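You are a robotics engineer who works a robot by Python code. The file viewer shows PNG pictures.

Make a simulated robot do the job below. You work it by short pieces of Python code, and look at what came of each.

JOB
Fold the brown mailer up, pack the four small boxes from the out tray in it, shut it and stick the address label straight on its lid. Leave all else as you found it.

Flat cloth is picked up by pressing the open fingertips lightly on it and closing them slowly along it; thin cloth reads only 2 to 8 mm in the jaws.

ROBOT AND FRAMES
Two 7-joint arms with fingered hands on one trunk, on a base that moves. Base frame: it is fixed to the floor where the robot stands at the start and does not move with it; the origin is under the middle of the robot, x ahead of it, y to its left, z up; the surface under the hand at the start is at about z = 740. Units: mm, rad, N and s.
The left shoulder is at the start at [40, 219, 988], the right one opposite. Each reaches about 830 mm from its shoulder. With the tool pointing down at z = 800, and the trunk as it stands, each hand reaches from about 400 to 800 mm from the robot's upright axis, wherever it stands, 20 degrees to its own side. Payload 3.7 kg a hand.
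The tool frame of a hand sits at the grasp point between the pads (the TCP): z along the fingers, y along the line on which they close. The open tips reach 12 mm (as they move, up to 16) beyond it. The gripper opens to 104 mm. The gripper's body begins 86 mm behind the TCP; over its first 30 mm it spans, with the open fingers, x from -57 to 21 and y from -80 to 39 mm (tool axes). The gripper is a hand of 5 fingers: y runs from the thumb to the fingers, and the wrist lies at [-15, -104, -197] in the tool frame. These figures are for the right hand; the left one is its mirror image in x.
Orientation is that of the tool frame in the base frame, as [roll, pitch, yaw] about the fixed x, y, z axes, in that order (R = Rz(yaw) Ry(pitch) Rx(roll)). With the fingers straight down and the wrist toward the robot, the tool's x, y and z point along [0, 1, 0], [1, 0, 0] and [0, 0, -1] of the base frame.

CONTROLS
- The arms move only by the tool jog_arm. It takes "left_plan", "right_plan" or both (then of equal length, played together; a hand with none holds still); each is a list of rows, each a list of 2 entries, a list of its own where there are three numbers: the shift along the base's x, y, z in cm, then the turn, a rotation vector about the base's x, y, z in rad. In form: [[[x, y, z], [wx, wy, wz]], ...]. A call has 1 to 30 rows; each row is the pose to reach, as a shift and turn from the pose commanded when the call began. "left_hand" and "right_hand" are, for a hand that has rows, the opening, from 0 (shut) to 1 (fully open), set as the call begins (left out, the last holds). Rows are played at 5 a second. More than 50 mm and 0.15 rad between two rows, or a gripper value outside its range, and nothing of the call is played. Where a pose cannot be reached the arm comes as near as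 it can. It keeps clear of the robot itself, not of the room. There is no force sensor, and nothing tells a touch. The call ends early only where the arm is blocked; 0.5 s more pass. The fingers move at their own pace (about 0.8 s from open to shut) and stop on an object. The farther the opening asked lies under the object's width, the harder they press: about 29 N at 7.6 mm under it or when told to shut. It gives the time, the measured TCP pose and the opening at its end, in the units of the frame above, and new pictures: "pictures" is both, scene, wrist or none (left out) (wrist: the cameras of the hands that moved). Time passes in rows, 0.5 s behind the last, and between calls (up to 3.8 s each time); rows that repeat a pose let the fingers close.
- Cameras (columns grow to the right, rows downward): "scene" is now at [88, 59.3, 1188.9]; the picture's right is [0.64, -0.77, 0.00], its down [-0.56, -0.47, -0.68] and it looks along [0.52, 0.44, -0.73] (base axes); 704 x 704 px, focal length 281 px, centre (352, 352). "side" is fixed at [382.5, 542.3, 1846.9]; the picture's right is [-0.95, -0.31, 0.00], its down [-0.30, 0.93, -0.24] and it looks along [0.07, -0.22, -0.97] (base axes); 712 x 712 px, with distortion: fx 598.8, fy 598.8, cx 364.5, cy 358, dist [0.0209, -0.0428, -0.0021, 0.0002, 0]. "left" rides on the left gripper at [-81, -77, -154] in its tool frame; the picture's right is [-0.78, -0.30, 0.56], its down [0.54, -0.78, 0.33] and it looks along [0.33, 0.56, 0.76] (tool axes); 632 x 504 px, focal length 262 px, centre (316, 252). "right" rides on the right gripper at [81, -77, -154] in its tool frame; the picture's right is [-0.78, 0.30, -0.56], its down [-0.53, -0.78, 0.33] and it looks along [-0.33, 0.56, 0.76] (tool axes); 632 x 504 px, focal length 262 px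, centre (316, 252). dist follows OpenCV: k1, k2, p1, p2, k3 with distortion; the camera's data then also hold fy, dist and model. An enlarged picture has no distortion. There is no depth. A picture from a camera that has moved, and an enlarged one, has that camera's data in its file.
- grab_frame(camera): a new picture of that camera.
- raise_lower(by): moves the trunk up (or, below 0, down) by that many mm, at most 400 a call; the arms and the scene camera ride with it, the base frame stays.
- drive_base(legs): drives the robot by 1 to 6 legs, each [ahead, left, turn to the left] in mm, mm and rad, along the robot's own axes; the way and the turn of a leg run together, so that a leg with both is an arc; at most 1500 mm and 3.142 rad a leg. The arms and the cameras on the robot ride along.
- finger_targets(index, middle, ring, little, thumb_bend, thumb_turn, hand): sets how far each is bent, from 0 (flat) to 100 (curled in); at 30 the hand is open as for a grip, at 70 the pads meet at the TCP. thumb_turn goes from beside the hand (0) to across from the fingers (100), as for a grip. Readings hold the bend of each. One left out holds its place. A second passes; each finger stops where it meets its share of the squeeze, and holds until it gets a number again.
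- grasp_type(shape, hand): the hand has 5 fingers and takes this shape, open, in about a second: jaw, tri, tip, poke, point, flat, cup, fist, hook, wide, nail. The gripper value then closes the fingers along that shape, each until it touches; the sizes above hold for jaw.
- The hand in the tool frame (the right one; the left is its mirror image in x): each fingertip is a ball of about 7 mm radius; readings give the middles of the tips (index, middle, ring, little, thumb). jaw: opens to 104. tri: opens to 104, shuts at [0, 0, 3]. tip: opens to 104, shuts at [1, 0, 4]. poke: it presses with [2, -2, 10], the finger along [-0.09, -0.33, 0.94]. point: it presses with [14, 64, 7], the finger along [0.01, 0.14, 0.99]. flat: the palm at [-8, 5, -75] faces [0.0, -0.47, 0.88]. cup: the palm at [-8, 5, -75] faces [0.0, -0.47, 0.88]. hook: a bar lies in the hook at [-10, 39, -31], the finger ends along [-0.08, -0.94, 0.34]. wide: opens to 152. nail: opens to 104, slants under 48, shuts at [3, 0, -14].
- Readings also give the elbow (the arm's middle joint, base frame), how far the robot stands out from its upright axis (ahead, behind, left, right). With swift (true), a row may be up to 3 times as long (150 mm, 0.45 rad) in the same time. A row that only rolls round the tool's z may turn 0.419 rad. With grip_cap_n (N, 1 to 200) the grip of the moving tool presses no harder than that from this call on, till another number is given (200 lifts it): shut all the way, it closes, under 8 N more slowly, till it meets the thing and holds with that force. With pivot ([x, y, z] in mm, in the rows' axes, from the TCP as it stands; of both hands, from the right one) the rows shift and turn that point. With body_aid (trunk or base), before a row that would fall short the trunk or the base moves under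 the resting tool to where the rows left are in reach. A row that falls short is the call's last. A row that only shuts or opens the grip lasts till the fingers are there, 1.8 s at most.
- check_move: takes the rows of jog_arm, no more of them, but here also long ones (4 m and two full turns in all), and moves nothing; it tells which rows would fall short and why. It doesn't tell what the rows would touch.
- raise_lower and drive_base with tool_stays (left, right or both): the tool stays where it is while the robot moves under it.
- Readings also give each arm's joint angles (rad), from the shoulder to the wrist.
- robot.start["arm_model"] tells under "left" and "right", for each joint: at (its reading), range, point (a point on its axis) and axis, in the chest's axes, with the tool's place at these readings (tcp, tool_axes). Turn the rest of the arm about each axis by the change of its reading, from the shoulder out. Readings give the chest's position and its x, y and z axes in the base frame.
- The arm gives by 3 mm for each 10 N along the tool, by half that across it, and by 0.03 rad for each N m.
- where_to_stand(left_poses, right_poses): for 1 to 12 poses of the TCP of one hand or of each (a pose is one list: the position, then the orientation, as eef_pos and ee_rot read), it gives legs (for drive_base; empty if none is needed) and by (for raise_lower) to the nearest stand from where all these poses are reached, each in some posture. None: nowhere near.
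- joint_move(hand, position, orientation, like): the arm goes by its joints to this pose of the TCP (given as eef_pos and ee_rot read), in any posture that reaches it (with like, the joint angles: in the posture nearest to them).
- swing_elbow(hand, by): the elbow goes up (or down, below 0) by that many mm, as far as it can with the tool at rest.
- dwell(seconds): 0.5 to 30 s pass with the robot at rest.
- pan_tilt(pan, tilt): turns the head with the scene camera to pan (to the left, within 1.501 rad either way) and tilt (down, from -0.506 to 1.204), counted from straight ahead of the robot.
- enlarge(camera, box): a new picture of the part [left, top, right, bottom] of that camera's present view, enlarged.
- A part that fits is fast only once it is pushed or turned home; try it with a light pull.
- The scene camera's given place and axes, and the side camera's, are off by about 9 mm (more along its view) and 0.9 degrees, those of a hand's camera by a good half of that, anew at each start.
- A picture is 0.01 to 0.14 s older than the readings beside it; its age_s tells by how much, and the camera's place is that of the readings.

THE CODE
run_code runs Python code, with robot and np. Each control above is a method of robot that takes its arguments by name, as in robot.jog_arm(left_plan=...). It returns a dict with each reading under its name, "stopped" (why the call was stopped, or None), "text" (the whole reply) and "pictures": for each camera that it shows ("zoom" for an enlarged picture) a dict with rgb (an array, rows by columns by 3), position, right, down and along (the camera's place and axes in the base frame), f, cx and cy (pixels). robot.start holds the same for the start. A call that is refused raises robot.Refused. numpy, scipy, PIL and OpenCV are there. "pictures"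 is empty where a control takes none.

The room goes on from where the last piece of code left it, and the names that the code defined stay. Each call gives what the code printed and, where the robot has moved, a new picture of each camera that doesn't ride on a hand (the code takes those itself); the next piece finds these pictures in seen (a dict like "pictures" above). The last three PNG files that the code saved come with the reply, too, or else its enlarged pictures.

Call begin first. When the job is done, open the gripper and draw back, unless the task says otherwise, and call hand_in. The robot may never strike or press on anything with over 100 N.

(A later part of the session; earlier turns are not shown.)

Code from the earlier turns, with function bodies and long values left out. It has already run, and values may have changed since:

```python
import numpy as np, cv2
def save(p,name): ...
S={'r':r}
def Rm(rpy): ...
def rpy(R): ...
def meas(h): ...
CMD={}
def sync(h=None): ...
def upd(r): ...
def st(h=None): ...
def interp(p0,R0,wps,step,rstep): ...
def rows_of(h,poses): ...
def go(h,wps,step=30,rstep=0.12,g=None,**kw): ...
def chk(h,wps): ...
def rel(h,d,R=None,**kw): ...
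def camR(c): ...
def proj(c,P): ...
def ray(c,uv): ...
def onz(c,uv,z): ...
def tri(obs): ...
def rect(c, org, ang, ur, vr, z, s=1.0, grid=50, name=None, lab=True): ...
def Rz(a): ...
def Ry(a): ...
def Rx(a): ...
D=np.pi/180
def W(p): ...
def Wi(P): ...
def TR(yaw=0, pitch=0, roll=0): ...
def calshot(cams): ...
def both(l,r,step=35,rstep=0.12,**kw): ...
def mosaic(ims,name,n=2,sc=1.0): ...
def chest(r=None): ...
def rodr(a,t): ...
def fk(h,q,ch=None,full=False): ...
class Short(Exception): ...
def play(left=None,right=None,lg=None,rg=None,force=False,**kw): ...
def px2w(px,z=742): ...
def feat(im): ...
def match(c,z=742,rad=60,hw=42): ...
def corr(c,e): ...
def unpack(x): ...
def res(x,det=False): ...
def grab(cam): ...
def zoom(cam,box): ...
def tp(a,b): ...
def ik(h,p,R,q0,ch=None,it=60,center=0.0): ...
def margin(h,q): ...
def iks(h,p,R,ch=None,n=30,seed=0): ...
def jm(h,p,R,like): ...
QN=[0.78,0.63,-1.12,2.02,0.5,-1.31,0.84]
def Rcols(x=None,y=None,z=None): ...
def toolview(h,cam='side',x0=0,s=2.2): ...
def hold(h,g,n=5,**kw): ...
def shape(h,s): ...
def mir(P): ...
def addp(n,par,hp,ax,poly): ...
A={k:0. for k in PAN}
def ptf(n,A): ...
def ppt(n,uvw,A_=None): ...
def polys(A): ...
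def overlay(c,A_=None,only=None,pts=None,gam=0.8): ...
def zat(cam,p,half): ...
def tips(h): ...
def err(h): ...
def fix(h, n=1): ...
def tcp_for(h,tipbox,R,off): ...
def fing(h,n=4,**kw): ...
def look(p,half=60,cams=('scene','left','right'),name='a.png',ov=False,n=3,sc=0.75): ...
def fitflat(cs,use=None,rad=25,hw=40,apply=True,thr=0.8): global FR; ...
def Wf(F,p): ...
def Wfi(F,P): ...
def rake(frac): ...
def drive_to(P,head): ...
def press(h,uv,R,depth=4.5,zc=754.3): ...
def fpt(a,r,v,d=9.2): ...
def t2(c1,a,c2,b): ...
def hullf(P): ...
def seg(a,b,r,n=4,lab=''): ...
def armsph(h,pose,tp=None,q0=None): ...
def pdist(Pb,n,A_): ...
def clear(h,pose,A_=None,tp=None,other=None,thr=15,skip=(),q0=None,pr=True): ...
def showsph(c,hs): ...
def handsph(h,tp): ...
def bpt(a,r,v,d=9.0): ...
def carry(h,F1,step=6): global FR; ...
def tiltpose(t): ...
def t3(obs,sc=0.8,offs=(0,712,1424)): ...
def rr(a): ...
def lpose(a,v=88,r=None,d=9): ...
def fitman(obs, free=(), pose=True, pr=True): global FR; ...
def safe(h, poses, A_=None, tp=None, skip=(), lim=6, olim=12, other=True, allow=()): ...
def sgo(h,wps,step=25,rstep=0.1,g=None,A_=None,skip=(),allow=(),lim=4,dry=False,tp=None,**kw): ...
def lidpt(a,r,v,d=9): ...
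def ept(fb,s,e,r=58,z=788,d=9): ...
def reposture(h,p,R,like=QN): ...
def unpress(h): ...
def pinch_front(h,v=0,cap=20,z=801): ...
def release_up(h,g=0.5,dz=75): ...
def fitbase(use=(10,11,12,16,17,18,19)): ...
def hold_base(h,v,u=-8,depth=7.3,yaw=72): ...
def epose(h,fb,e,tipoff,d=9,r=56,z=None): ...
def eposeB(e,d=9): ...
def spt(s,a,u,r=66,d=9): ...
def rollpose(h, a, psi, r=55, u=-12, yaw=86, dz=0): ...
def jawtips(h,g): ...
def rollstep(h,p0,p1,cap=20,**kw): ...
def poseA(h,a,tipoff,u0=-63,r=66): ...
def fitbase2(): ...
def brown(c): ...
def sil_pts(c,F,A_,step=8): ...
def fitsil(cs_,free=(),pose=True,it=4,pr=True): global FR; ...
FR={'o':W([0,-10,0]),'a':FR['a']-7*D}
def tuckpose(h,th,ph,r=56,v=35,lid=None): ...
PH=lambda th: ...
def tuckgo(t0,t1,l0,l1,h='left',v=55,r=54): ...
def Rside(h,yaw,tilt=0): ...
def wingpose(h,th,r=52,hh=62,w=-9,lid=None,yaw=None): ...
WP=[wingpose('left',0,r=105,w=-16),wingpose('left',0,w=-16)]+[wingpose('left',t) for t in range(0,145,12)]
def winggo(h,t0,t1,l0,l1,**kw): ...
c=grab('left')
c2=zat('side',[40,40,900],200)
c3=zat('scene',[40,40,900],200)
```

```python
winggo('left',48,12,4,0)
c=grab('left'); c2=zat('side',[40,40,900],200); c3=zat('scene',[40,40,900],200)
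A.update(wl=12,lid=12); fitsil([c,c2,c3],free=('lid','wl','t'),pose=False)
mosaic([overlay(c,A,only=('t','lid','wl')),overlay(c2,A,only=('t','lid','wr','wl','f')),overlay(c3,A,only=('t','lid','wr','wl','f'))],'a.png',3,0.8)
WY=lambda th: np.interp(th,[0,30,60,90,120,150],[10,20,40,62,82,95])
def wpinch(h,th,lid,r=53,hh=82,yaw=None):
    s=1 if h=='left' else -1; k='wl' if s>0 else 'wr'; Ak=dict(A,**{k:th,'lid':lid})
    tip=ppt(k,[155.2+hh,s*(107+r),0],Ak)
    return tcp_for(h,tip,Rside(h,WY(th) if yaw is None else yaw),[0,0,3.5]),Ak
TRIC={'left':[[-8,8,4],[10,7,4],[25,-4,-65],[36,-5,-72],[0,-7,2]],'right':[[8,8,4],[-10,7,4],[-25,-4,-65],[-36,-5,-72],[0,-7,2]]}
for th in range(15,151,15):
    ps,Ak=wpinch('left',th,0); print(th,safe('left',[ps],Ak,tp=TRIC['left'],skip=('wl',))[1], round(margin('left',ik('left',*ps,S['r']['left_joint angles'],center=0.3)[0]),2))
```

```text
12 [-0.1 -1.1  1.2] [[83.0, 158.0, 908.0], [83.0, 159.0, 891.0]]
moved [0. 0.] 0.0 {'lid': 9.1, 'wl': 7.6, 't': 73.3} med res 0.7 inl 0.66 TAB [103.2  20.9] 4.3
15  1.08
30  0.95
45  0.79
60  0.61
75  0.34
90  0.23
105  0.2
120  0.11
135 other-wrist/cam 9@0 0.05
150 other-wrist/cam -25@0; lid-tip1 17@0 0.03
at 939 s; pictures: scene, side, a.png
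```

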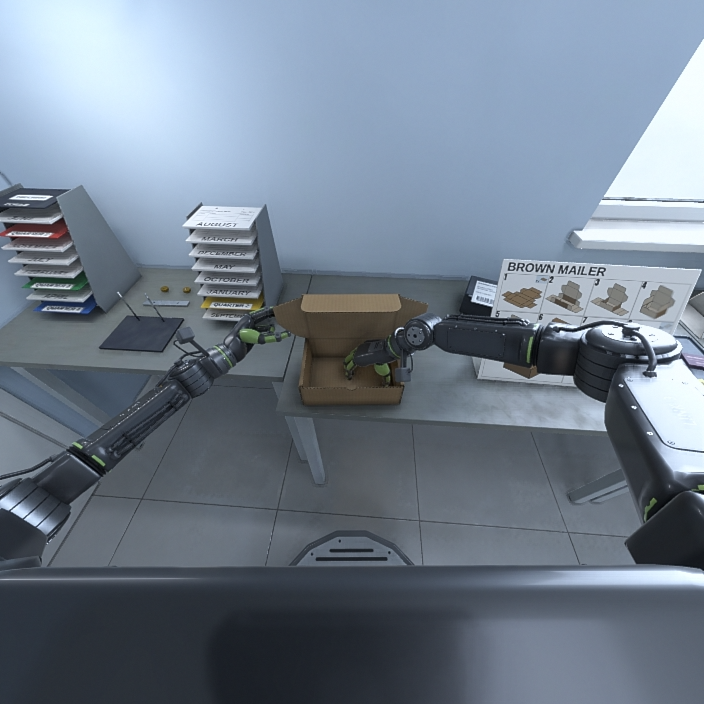

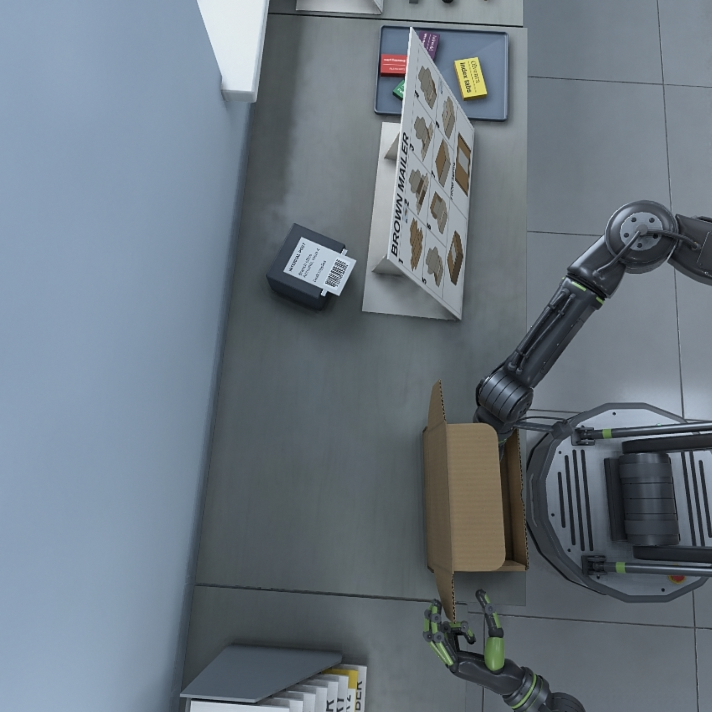

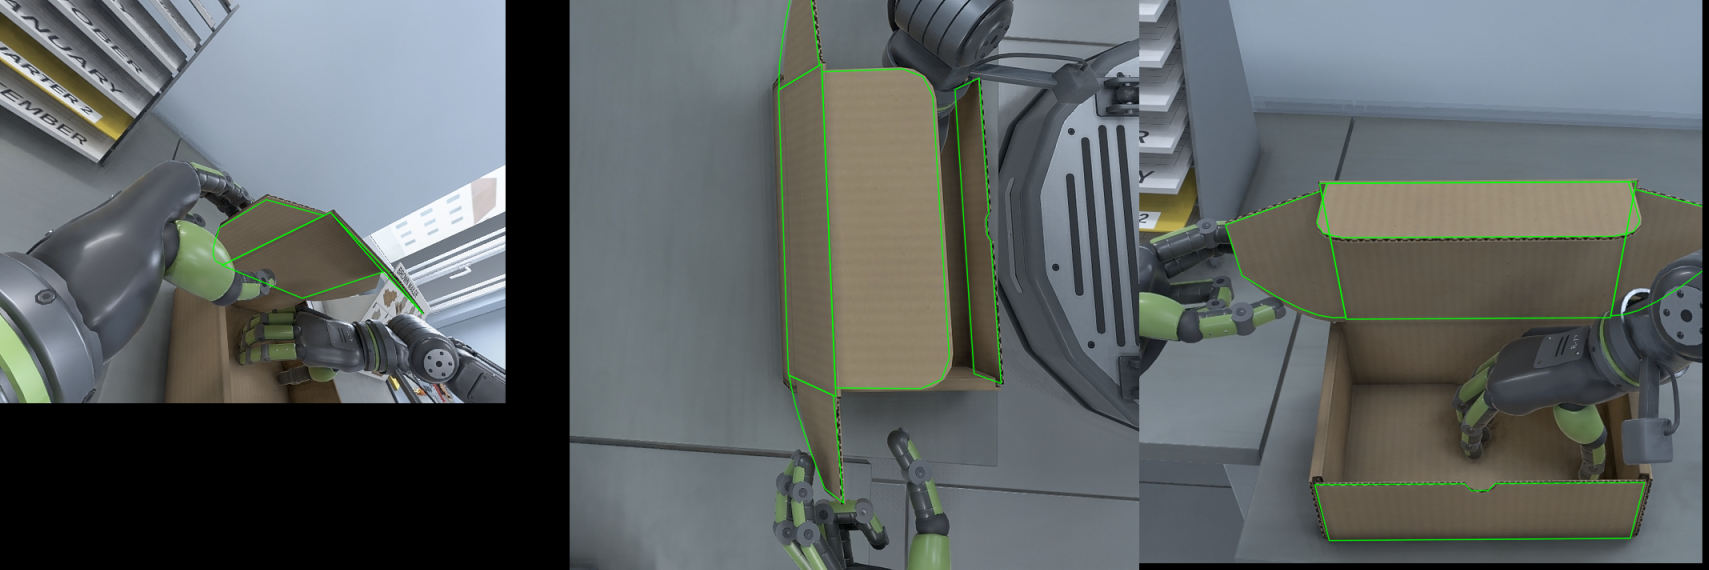

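```python
WY=lambda th: np.interp(th,[0,30,60,95,140],[10,18,34,52,52])
ps,Ak=wpinch('left',A['wl'],A['lid'],r=54,hh=80)
sgo('left',[ps],step=12,allow=('wl',)); fix('left')
hold('left',0.0,n=7,grip_cap_n=16); print(tips('left')[[0,1,4]].round(0).tolist())
def wpgo(h,t0,t1,l0,l1,**kw):
    n=max(3,int(abs(t1-t0)/6)+1)
    L=[wpinch(h,t,l,r=54,hh=80,**kw)[0] for t,l in zip(np.linspace(t0,t1,n),np.linspace(l0,l1,n))][1:]
    play(**{h:L}); print(t1,err(h),tips(h)[[0,1,4]].round(0).tolist())
wpgo('left',A['wl'],35,A['lid'],-2)
wpgo('left',35,65,-2,-2)
c=grab('left'); c2=zat('side',[40,40,900],200); c3=zat('scene',[40,40,900],200)
A.update(wl=58,lid=1); fitsil([c,c2,c3],free=('lid','wl','t'),pose=False)
mosaic([overlay(c,A,only=('t','lid','wl')),overlay(c2,A,only=('t','lid','wr','wl','f')),overlay(c3,A,only=('t','lid','wr','wl','f'))],'a.png',3,0.8)
```

```text
[[72.0, 162.0, 908.0], [74.0, 162.0, 891.0], [60.0, 161.0, 900.0]]
35 [ 0.7  4.4 -1. ] [[62.0, 156.0, 909.0], [64.0, 158.0, 893.0], [51.0, 154.0, 901.0]]
65 [-0.6  4.6 -0.6] [[42.0, 136.0, 911.0], [43.0, 138.0, 895.0], [33.0, 130.0, 903.0]]
moved [0. 0.] 0.0 {'lid': 4.3, 'wl': 56.9, 't': 73.8} med res 2.6 inl 0.36 TAB [103.2  20.9] 4.3
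at 947 s; pictures: scene, side, a.png
```

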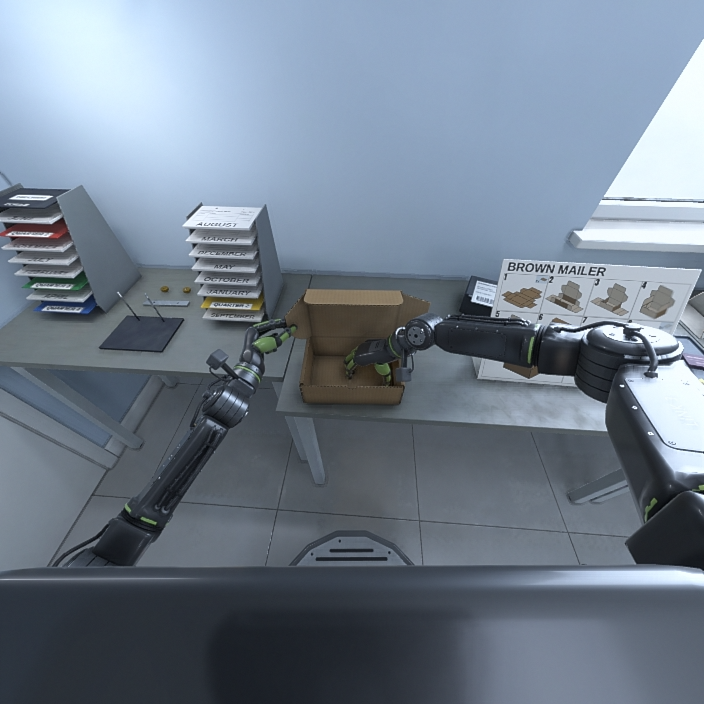

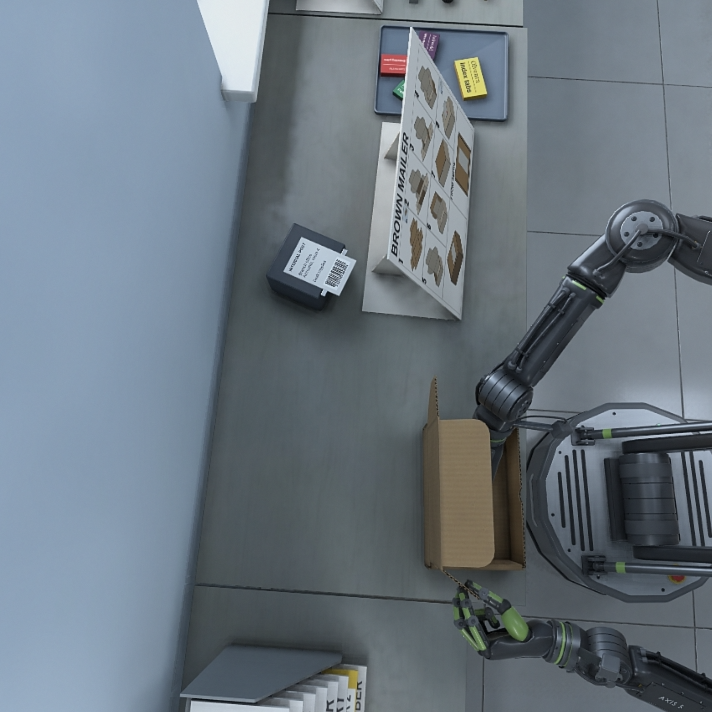

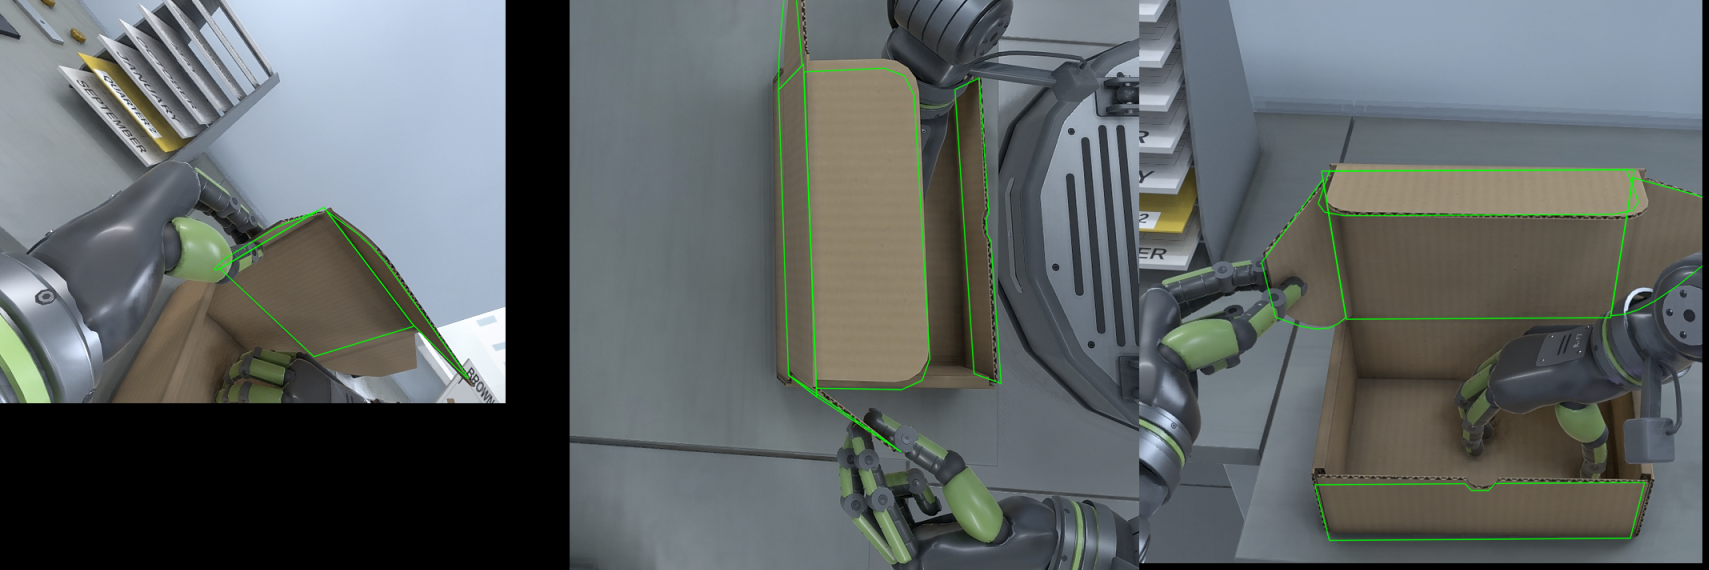

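```python
wpgo('left',65,98,0,2)
c=grab('left'); c2=zat('side',[40,40,900],200); c3=zat('scene',[40,40,900],200)
A.update(wl=92,lid=3); fitsil([c,c2,c3],free=('lid','wl','t'),pose=True)
mosaic([overlay(c,A,only=('t','lid','wl')),overlay(c2,A,only=('t','lid','wr','wl','f')),overlay(c3,A,only=('t','lid','wr','wl','f'))],'a.png',3,0.8)
print(S['r']['left_bend'],err('right'))
```

```text
98 [ 0.2  5.2 -0.3] [[32.0, 107.0, 908.0], [32.0, 109.0, 892.0], [23.0, 98.0, 900.0]]
moved [ 3.  -8.8] -3.4 {'lid': 7.5, 'wl': 82.4, 't': 72.4} med res 1.0 inl 0.59 TAB [106.8  12.3] 0.9
[70.0, 71.0, 100.0, 100.0, 69.0, 100.0] [2.4 1.1 8.4]
at 948 s; pictures: scene, side, a.png
```

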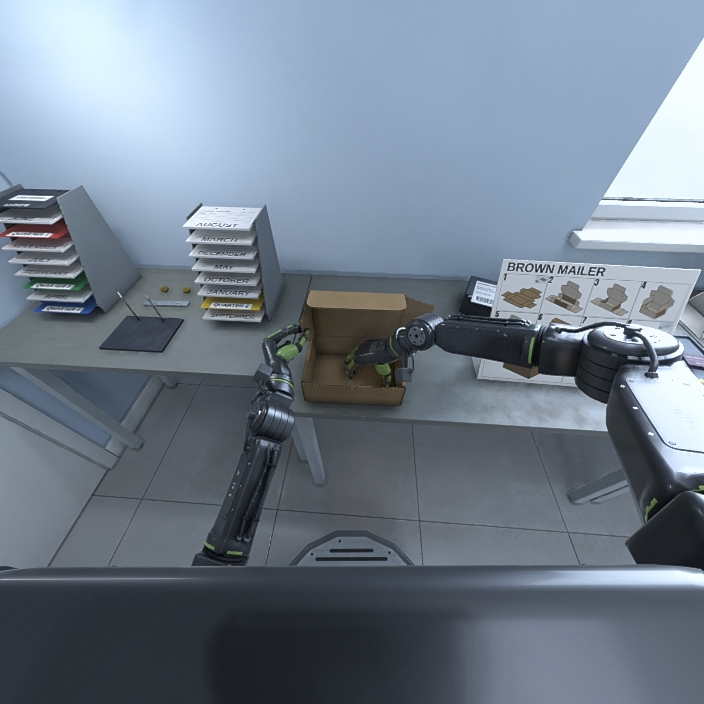

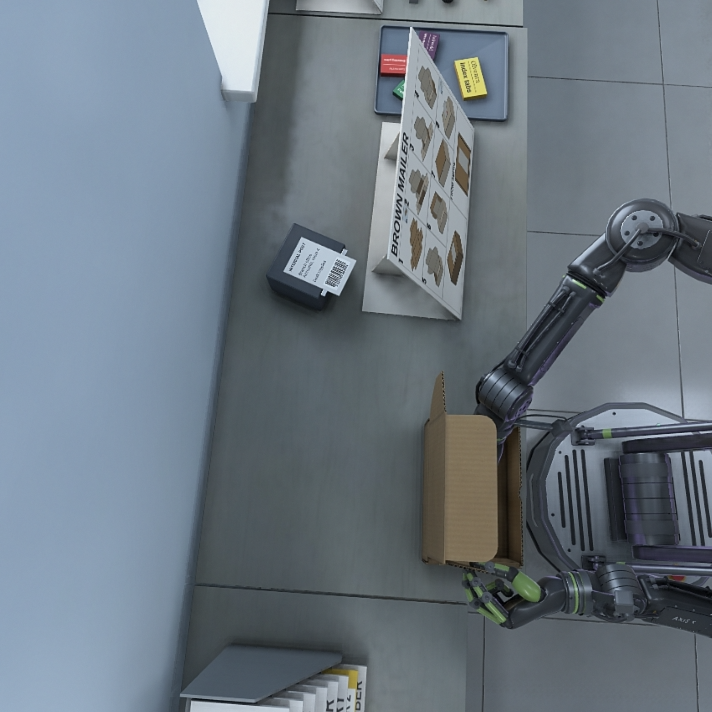

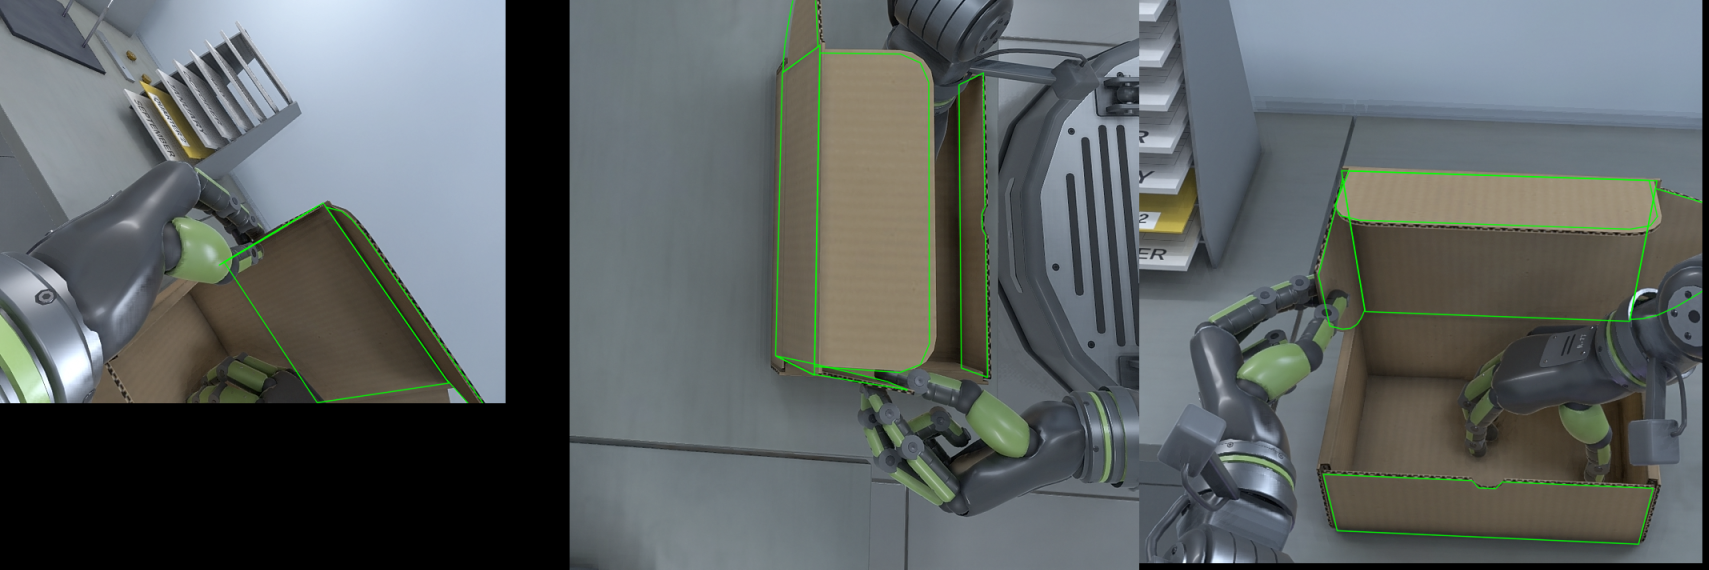

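```python
rel('right',[0,0,-2.5],step=3)
fing('left',thumb_bend=35)
print(S['r']['left_bend'],np.round(S['r']['left_fingertips']).tolist(),err('left'))
c=grab('left'); c2=zat('side',[40,40,900],200); c3=zat('scene',[40,40,900],200)
fitsil([c,c2,c3],free=('lid','wl','t'),pose=True)
def wpush(h,th,lid,r=54,hh=80,yaw=None):
    s=1 if h=='left' else -1; k='wl' if s>0 else 'wr'; Ak=dict(A,**{k:th,'lid':lid})
    tip=ppt(k,[155.2+hh,s*(107+r),-8],Ak); t=np.array(S['r'][h+'_fingertips'])[:2].mean(0)
    return tcp_for(h,tip,Rside(h,np.interp(th,[90,140],[52,42]) if yaw is None else yaw),t),Ak
for th in range(90,151,15):
    ps,Ak=wpush('left',th,3); print(th,Wi(ps[0]).round(0),safe('left',[ps],Ak)[1])
print(Wi(CMD['left'][0]))
mosaic([overlay(c,A,only=('t','lid','wl')),overlay(c2,A,only=('t','lid','wr','wl','f')),overlay(c3,A,only=('t','lid','wr','wl','f'))],'a.png',3,0.8)
```

```text
[66.0, 70.0, 100.0, 100.0, 35.0, 100.0] [[-7.0, 7.0, 5.0], [9.0, 5.0, 3.0], [24.0, -5.0, -66.0], [36.0, -5.0, -71.0], [7.0, -53.0, 2.0]] [-0.6  1.3  0.8]
moved [0.3 1. ] 0.1 {'lid': 5.6, 'wl': 91.0, 't': 73.8} med res 0.7 inl 0.65 TAB [107.1  13.4] 1.1
90 [ 21. 113. 901.] wl-tip0 -1@0
105 [ 20.  99. 901.] wl-tip0 -1@0
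120 [ 24.  85. 901.] wl-tip0 -2@0
135 [ 31.  73. 901.] wl-tip0 -2@0; sl-palm 19@0; rl-palm 20@0
150 [ 40.  63. 901.] wl-tip0 -2@0; sl-palm 18@0; rl-palm 18@0; il-palm 19@0
[ 17.1 110.6 901.3]
at 952 s; pictures: scene, side, a.png
```

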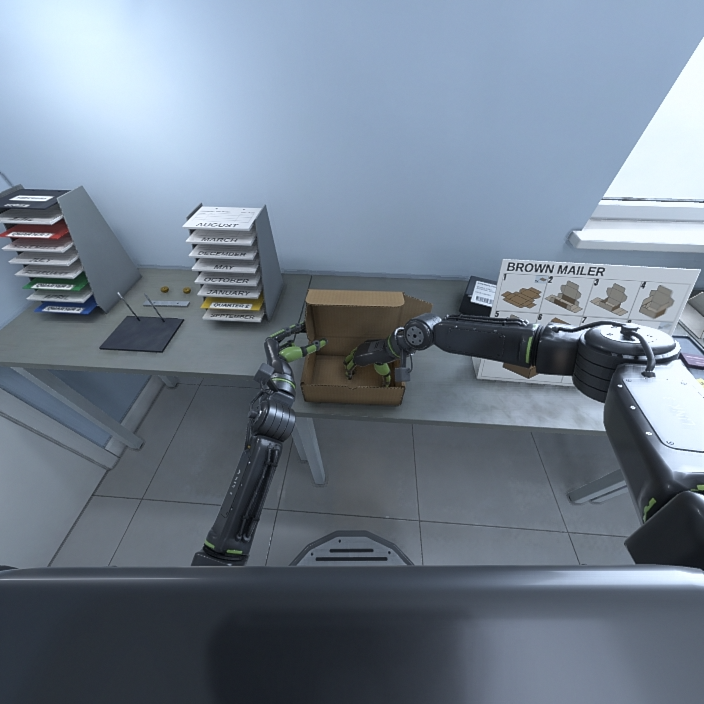

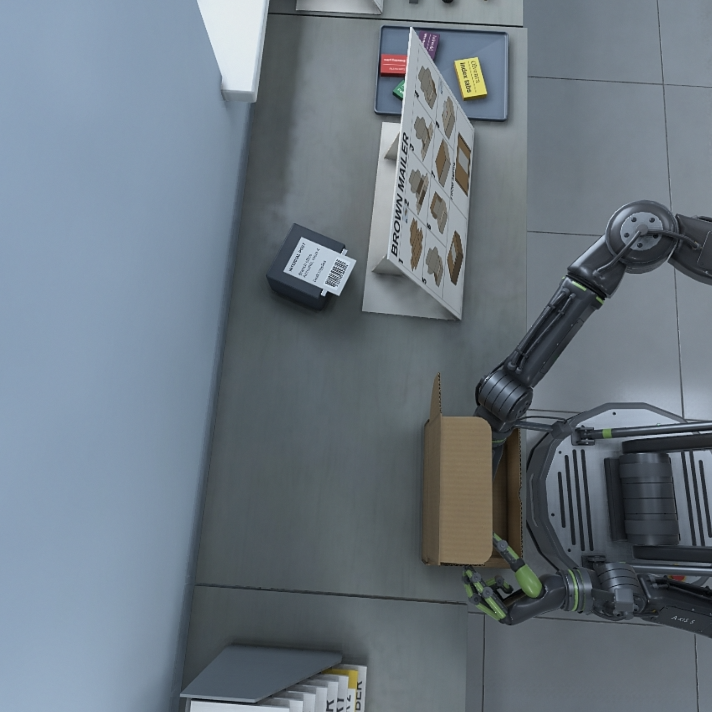

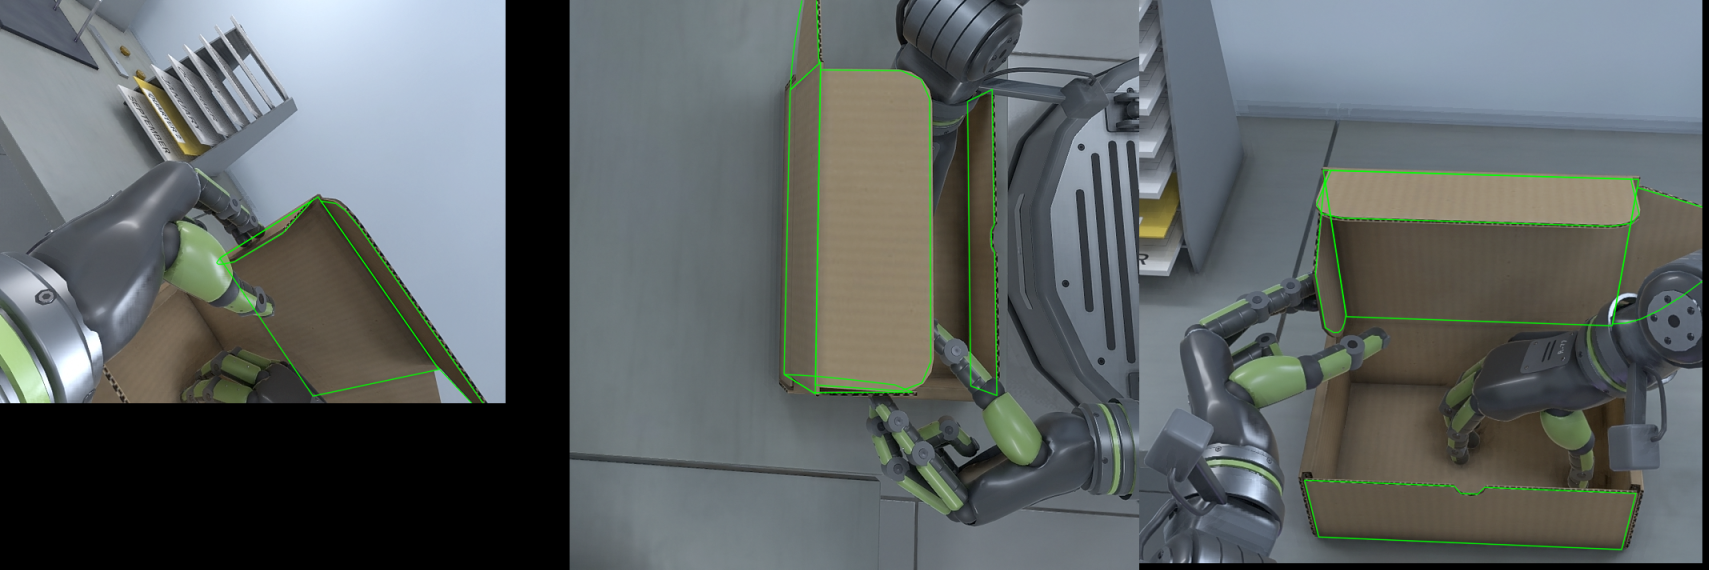

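```python
def wpushgo(h,t0,t1,l0,l1,**kw):
    n=max(3,int(abs(t1-t0)/6)+1)
    L=[wpush(h,t,l,**kw)[0] for t,l in zip(np.linspace(t0,t1,n),np.linspace(l0,l1,n))][1:]
    play(**{h:L}); print(t1,err(h),tips(h)[[0,1]].round(0).tolist())
def look3(h,free,pose=True,only=('t','lid','wr','wl','f')):
    global c,c2,c3
    s=1 if h=='left' else -1
    c=grab(h); c2=zat('side',[40,s*30,900],200); c3=zat('scene',[40,s*30,900],200)
    if free is not None: fitsil([c,c2,c3],free=free,pose=pose)
    mosaic([overlay(c,A,only=only),overlay(c2,A,only=only),overlay(c3,A,only=only)],'a.png',3,0.8)
wpushgo('left',92,122,5,1)
A.update(wl=118,lid=0); look3('left',('lid','t'))
```

```text
122 [-0.6  2.3  1.9] [[35.0, 87.0, 912.0], [32.0, 88.0, 896.0]]
moved [ 0.  -0.2] -0.1 {'lid': 3.6, 't': 73.5} med res 0.9 inl 0.60 TAB [107.1  13.2] 0.9
at 953 s; pictures: scene, side, a.png
```

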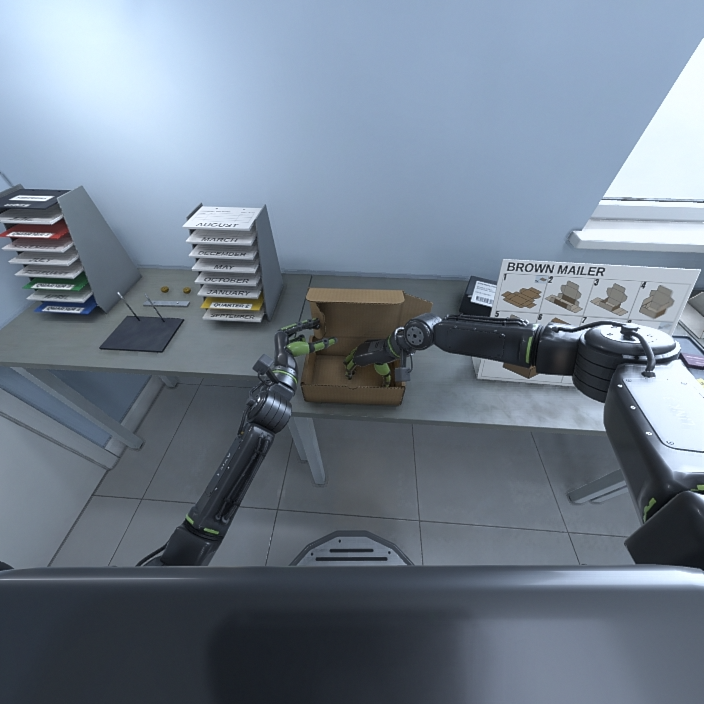

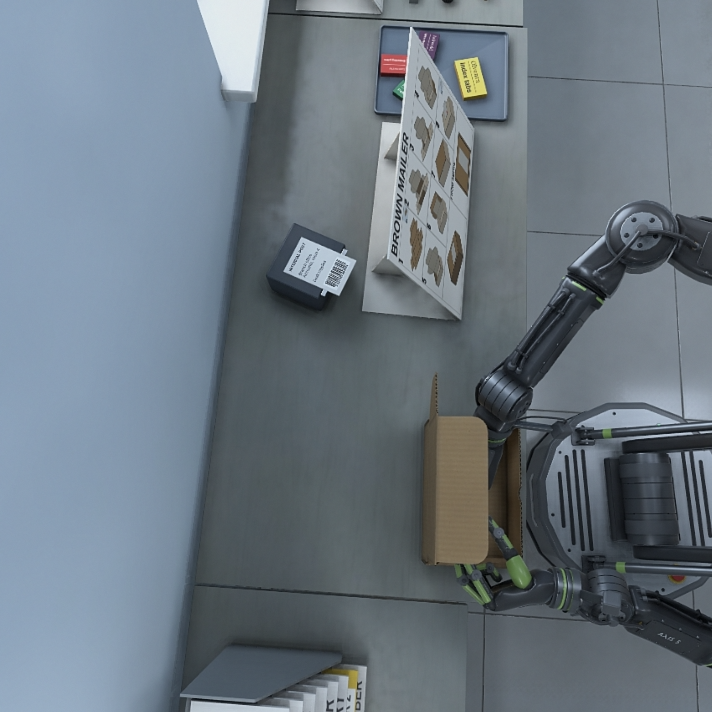

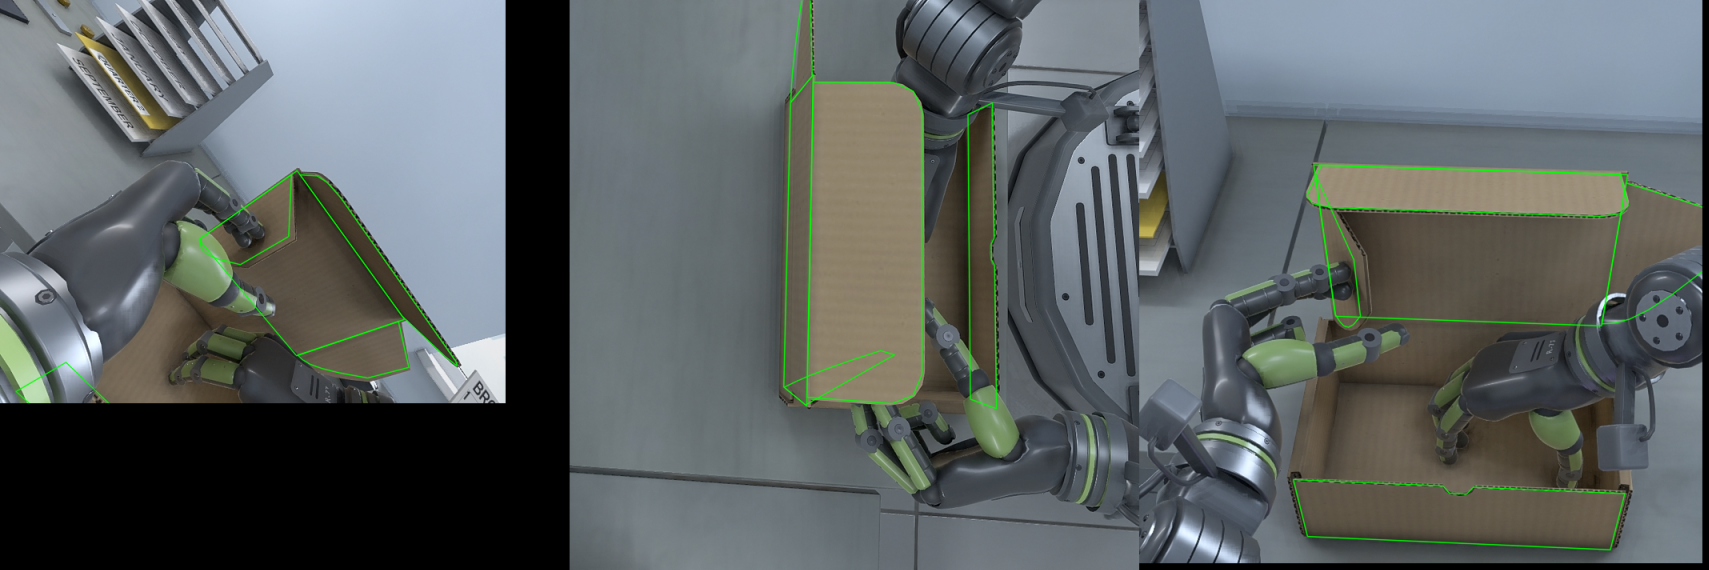

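```python
wpushgo('left',122,137,1,0)
ca=grab('left')
wpushgo('left',137,72,0,2)
A.update(wl=92,lid=2); look3('left',('lid','t','wl'))
```

```text
137 [-1.2  1.   2.6] [[44.0, 73.0, 914.0], [41.0, 74.0, 897.0]]
72 [-0.6  0.4  1.5] [[34.0, 131.0, 911.0], [32.0, 132.0, 895.0]]
moved [-0.  0.] 0.1 {'lid': 3.1, 't': 74.7, 'wl': 92.7} med res 0.6 inl 0.73 TAB [107.1  13.2] 1.0
at 957 s; pictures: scene, side, a.png
```

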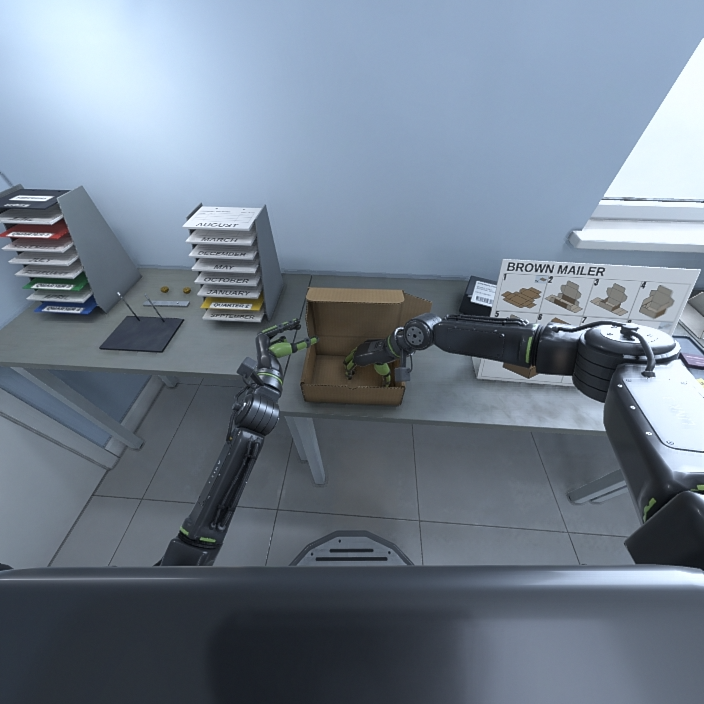

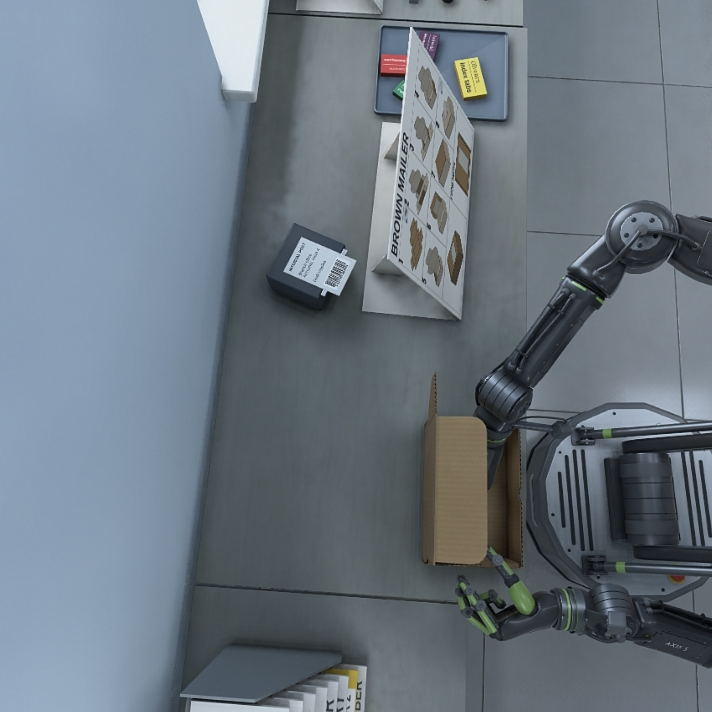

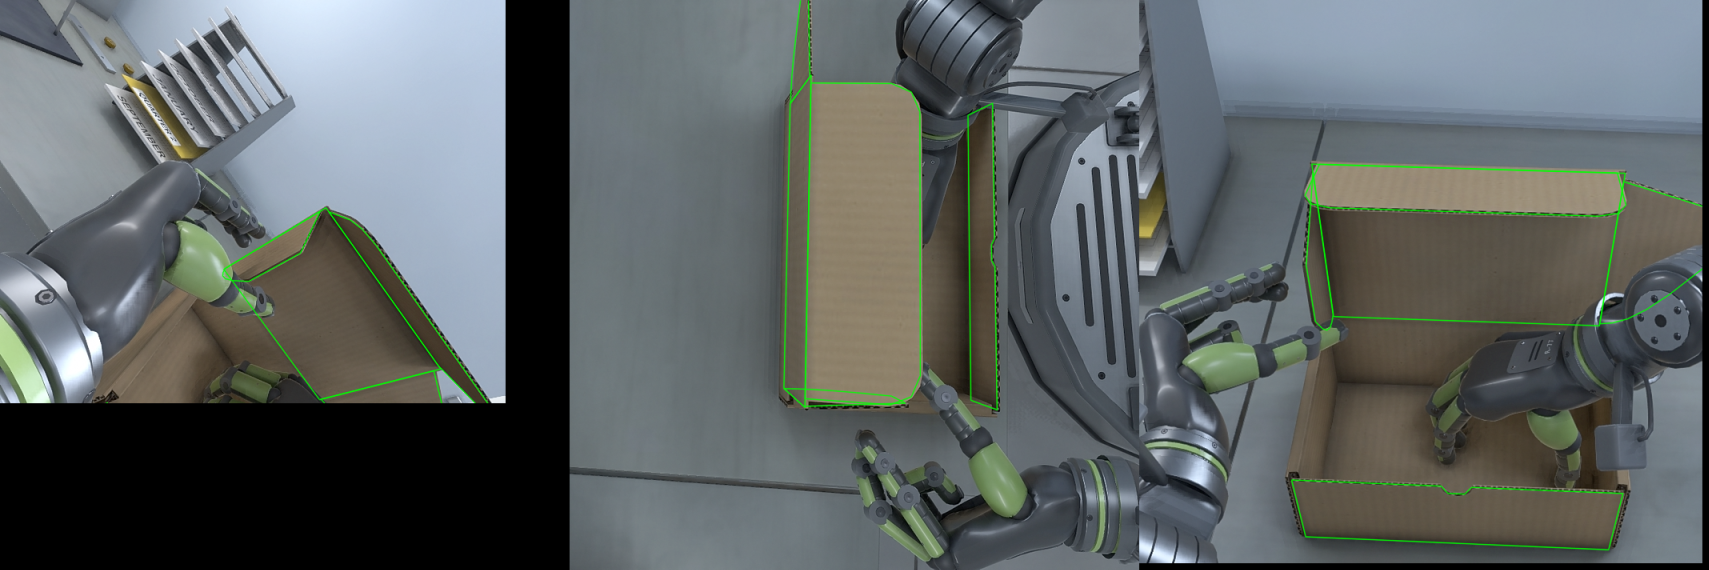

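```python
sgo('left',[(W([-30,200,915]),Rside('left',45))])
rel('right',[0,0,14],step=6)
p=Wi(CMD['right'][0]); print(p)
sgo('right',[(W([-24,-44,775]),None),(W([-28,-44,845]),None),(W([-70,-70,860]),None),(W([-90,-160,880]),TR(60,10))],step=20,lim=2)
shape('left','jaw'); hold('left',0.75,n=4)
tpl=np.array(S['r']['left_fingertips']); print(tpl.round(0).tolist())
c2=zat('side',[40,0,900],200); c3=zat('scene',[40,0,900],200); fitsil([c2,c3],free=('lid','t','wl','wr'))
TRIO=[[7,7,5],[-9,5,3],[-24,-5,-66],[-36,-5,-71],[-7,-53,2]]
RP=[]
for th in (95,120,138):
    Ak=dict(A,wr=th); tip=ppt('wr',[235.2,-161,-8],Ak); RP.append(armsph('right',tcp_for('right',tip,Rside('right',np.interp(th,[90,140],[52,42])),[-1,6,4]),TRIO,QN))
res=[]
for yaw in (-72,-60,-50,-40,-30):
  for u in (-24,-16,-8,0):
    for v in (0,15,30,44):
        ps=(W([u,v,754]),TR(yaw,0.5)); C,r_,lab=handsph('left',tpl); C=ps[0]+C@ps[1].T; Pb=Wi(C)
        dp=min((pdist(Pb,n,dict(A,lid=l))-r_).min() for n in ('f','b','il','ir','wl','t','lid') for l in (3,10))
        do=min((np.linalg.norm(C[:,None]-O[0][None],axis=2)-r_[:,None]-O[1][None]).min() for O in RP)
        res.append((round(min(dp*2,do),1),yaw,u,v,round(dp,1),round(do,1)))
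for x in sorted(res,reverse=True)[:14]: print(x)
```

```text
[-10.6 -36.9 758.5]
[[-6.0, 46.0, 4.0], [11.0, 46.0, 4.0], [26.0, 48.0, 1.0], [41.0, 44.0, -12.0], [1.0, -47.0, 3.0]]
moved [-0.   0.2] 0.1 {'lid': 3.0, 't': 73.7, 'wl': 92.8, 'wr': 2.1} med res 0.4 inl 0.86 TAB [107.   13.5] 1.1
(np.float64(30.6), -40, -8, 0, np.float64(15.3), np.float64(34.2))
(np.float64(28.5), -40, -8, 15, np.float64(14.3), np.float64(43.8))
(np.float64(27.2), -50, -16, 0, np.float64(13.6), np.float64(34.9))
(np.float64(25.7), -50, -8, 0, np.float64(12.9), np.float64(34.1))
(np.float64(25.6), -50, -16, 15, np.float64(12.8), np.float64(44.3))
(np.float64(24.4), -30, -8, 30, np.float64(12.2), np.float64(55.2))
(np.float64(24.4), -30, -8, 15, np.float64(12.2), np.float64(43.9))
(np.float64(24.4), -30, -8, 0, np.float64(12.2), np.float64(34.2))
(np.float64(23.8), -60, -24, 0, np.float64(11.9), np.float64(36.7))
(np.float64(23.5), -60, -24, 15, np.float64(11.7), np.float64(44.8))
(np.float64(19.2), -50, -8, 15, np.float64(9.6), np.float64(43.7))
(np.float64(17.2), -30, 0, 15, np.float64(8.6), np.float64(44.2))
(np.float64(17.2), -30, 0, 0, np.float64(8.6), np.float64(33.0))
(np.float64(16.7), -40, -16, 30, np.float64(8.3), np.float64(55.6))
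at 967 s; pictures: scene, side, 1374_zoom.png, 1376_zoom.png
```

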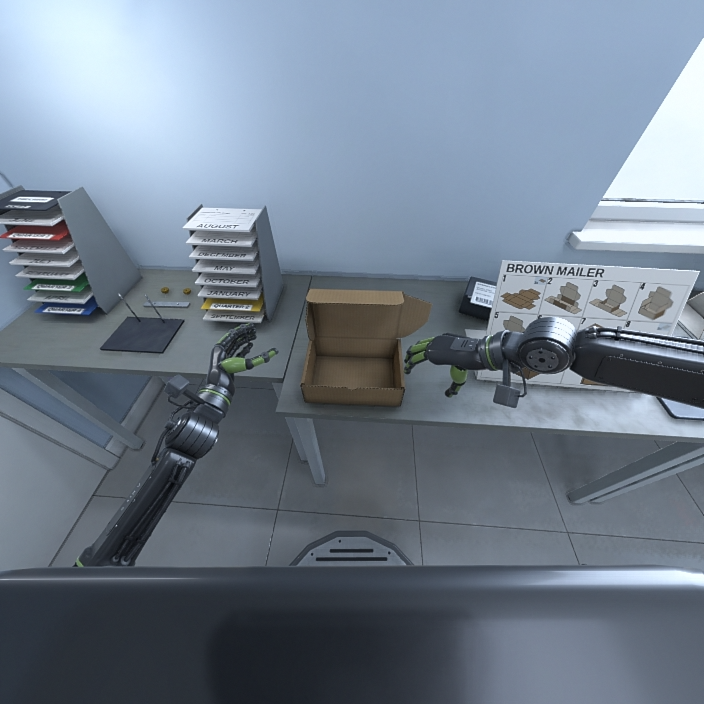

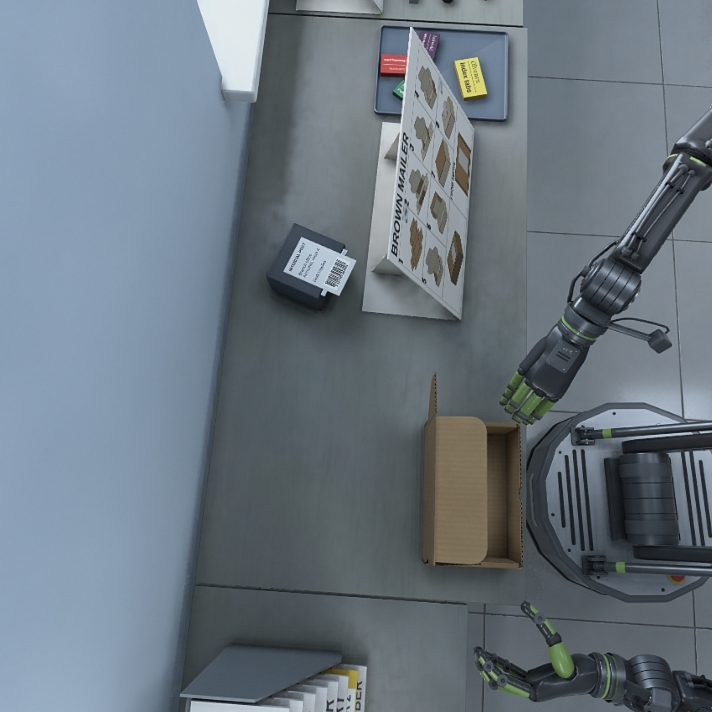

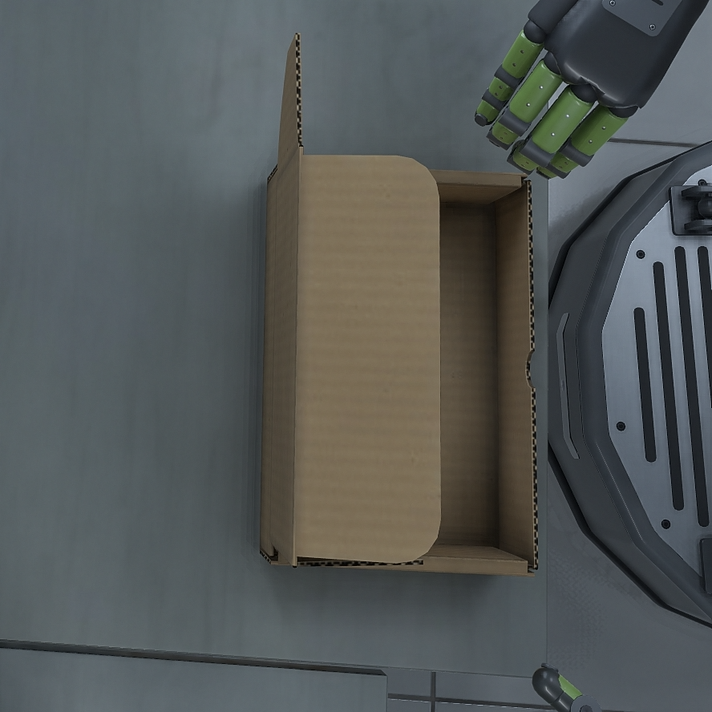

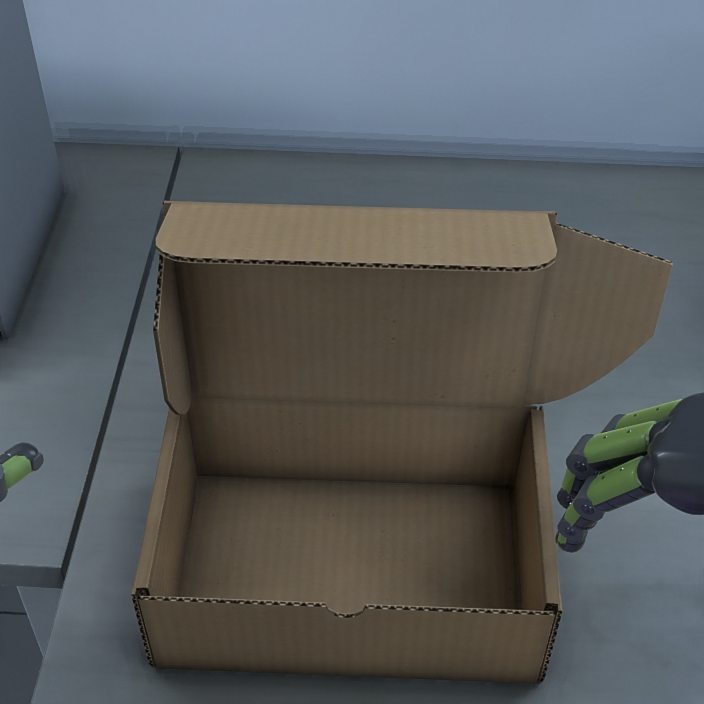

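```python
sgo('left',[(W([-90,130,900]),TR(-40,5)),(W([-45,10,860]),TR(-40,0.5)),(W([-8,0,835]),None),(W([-8,0,767]),None)],step=22); fix('left')
go('left',(W([-8,0,754.3-9.5]),None),step=6); print('hold',err('left'),tips('left')[:,2])
shape('right','tri'); hold('right',0.4,n=4)
ps0,_=wpinch('right',A['wr'],A['lid'],r=92,hh=80); ps1,_=wpinch('right',A['wr'],A['lid'],r=54,hh=80)
sgo('right',[(W([-60,-200,915]),Rside('right',45)),(W([30,-215,905]),Rside('right',20)),ps0],dry=True)
sgo('right',[(W([-60,-200,915]),Rside('right',45)),(W([30,-215,905]),Rside('right',20)),ps0]); fix('right')
sgo('right',[ps1],step=12); fix('right')
hold('right',0.0,n=7,grip_cap_n=16); print(tips('right')[[0,1,4]].round(0).tolist())
look3('right',('lid','t','wr')); st()
```

```text
hold [ 1.5 -2.   8.8] [750.9 751.3 753.7 766.7 749.7]
right near: card-palm 17@14
[[80.0, -162.0, 909.0], [81.0, -163.0, 891.0], [69.0, -160.0, 899.0]]
moved [ 0.1 -0.1] 0.1 {'lid': 5.9, 't': 74.2, 'wr': 5.1} med res 0.7 inl 0.65 TAB [107.2  13.4] 1.2
left pos [211.3 462.7 754.3] err [ 1.7 -1.2  9.5] rerr [-0.005, -0.002, 0.005] w 77.1 q [1.47, 0.312, -2.098, 1.482, 0.888, -0.483, 0.949] elb [-44.0, 702.8, 1108.5]
right pos [334.9 326.5 899.4] err [-1.2 -1.1 -0.8] rerr [-0.006, 0.008, 0.002] w 0.0 q [0.375, 0.581, -0.377, 1.37, 2.217, -0.501, 0.009] elb [-14.6, -6.9, 904.9]
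at 993 s; pictures: scene, side, a.png
```

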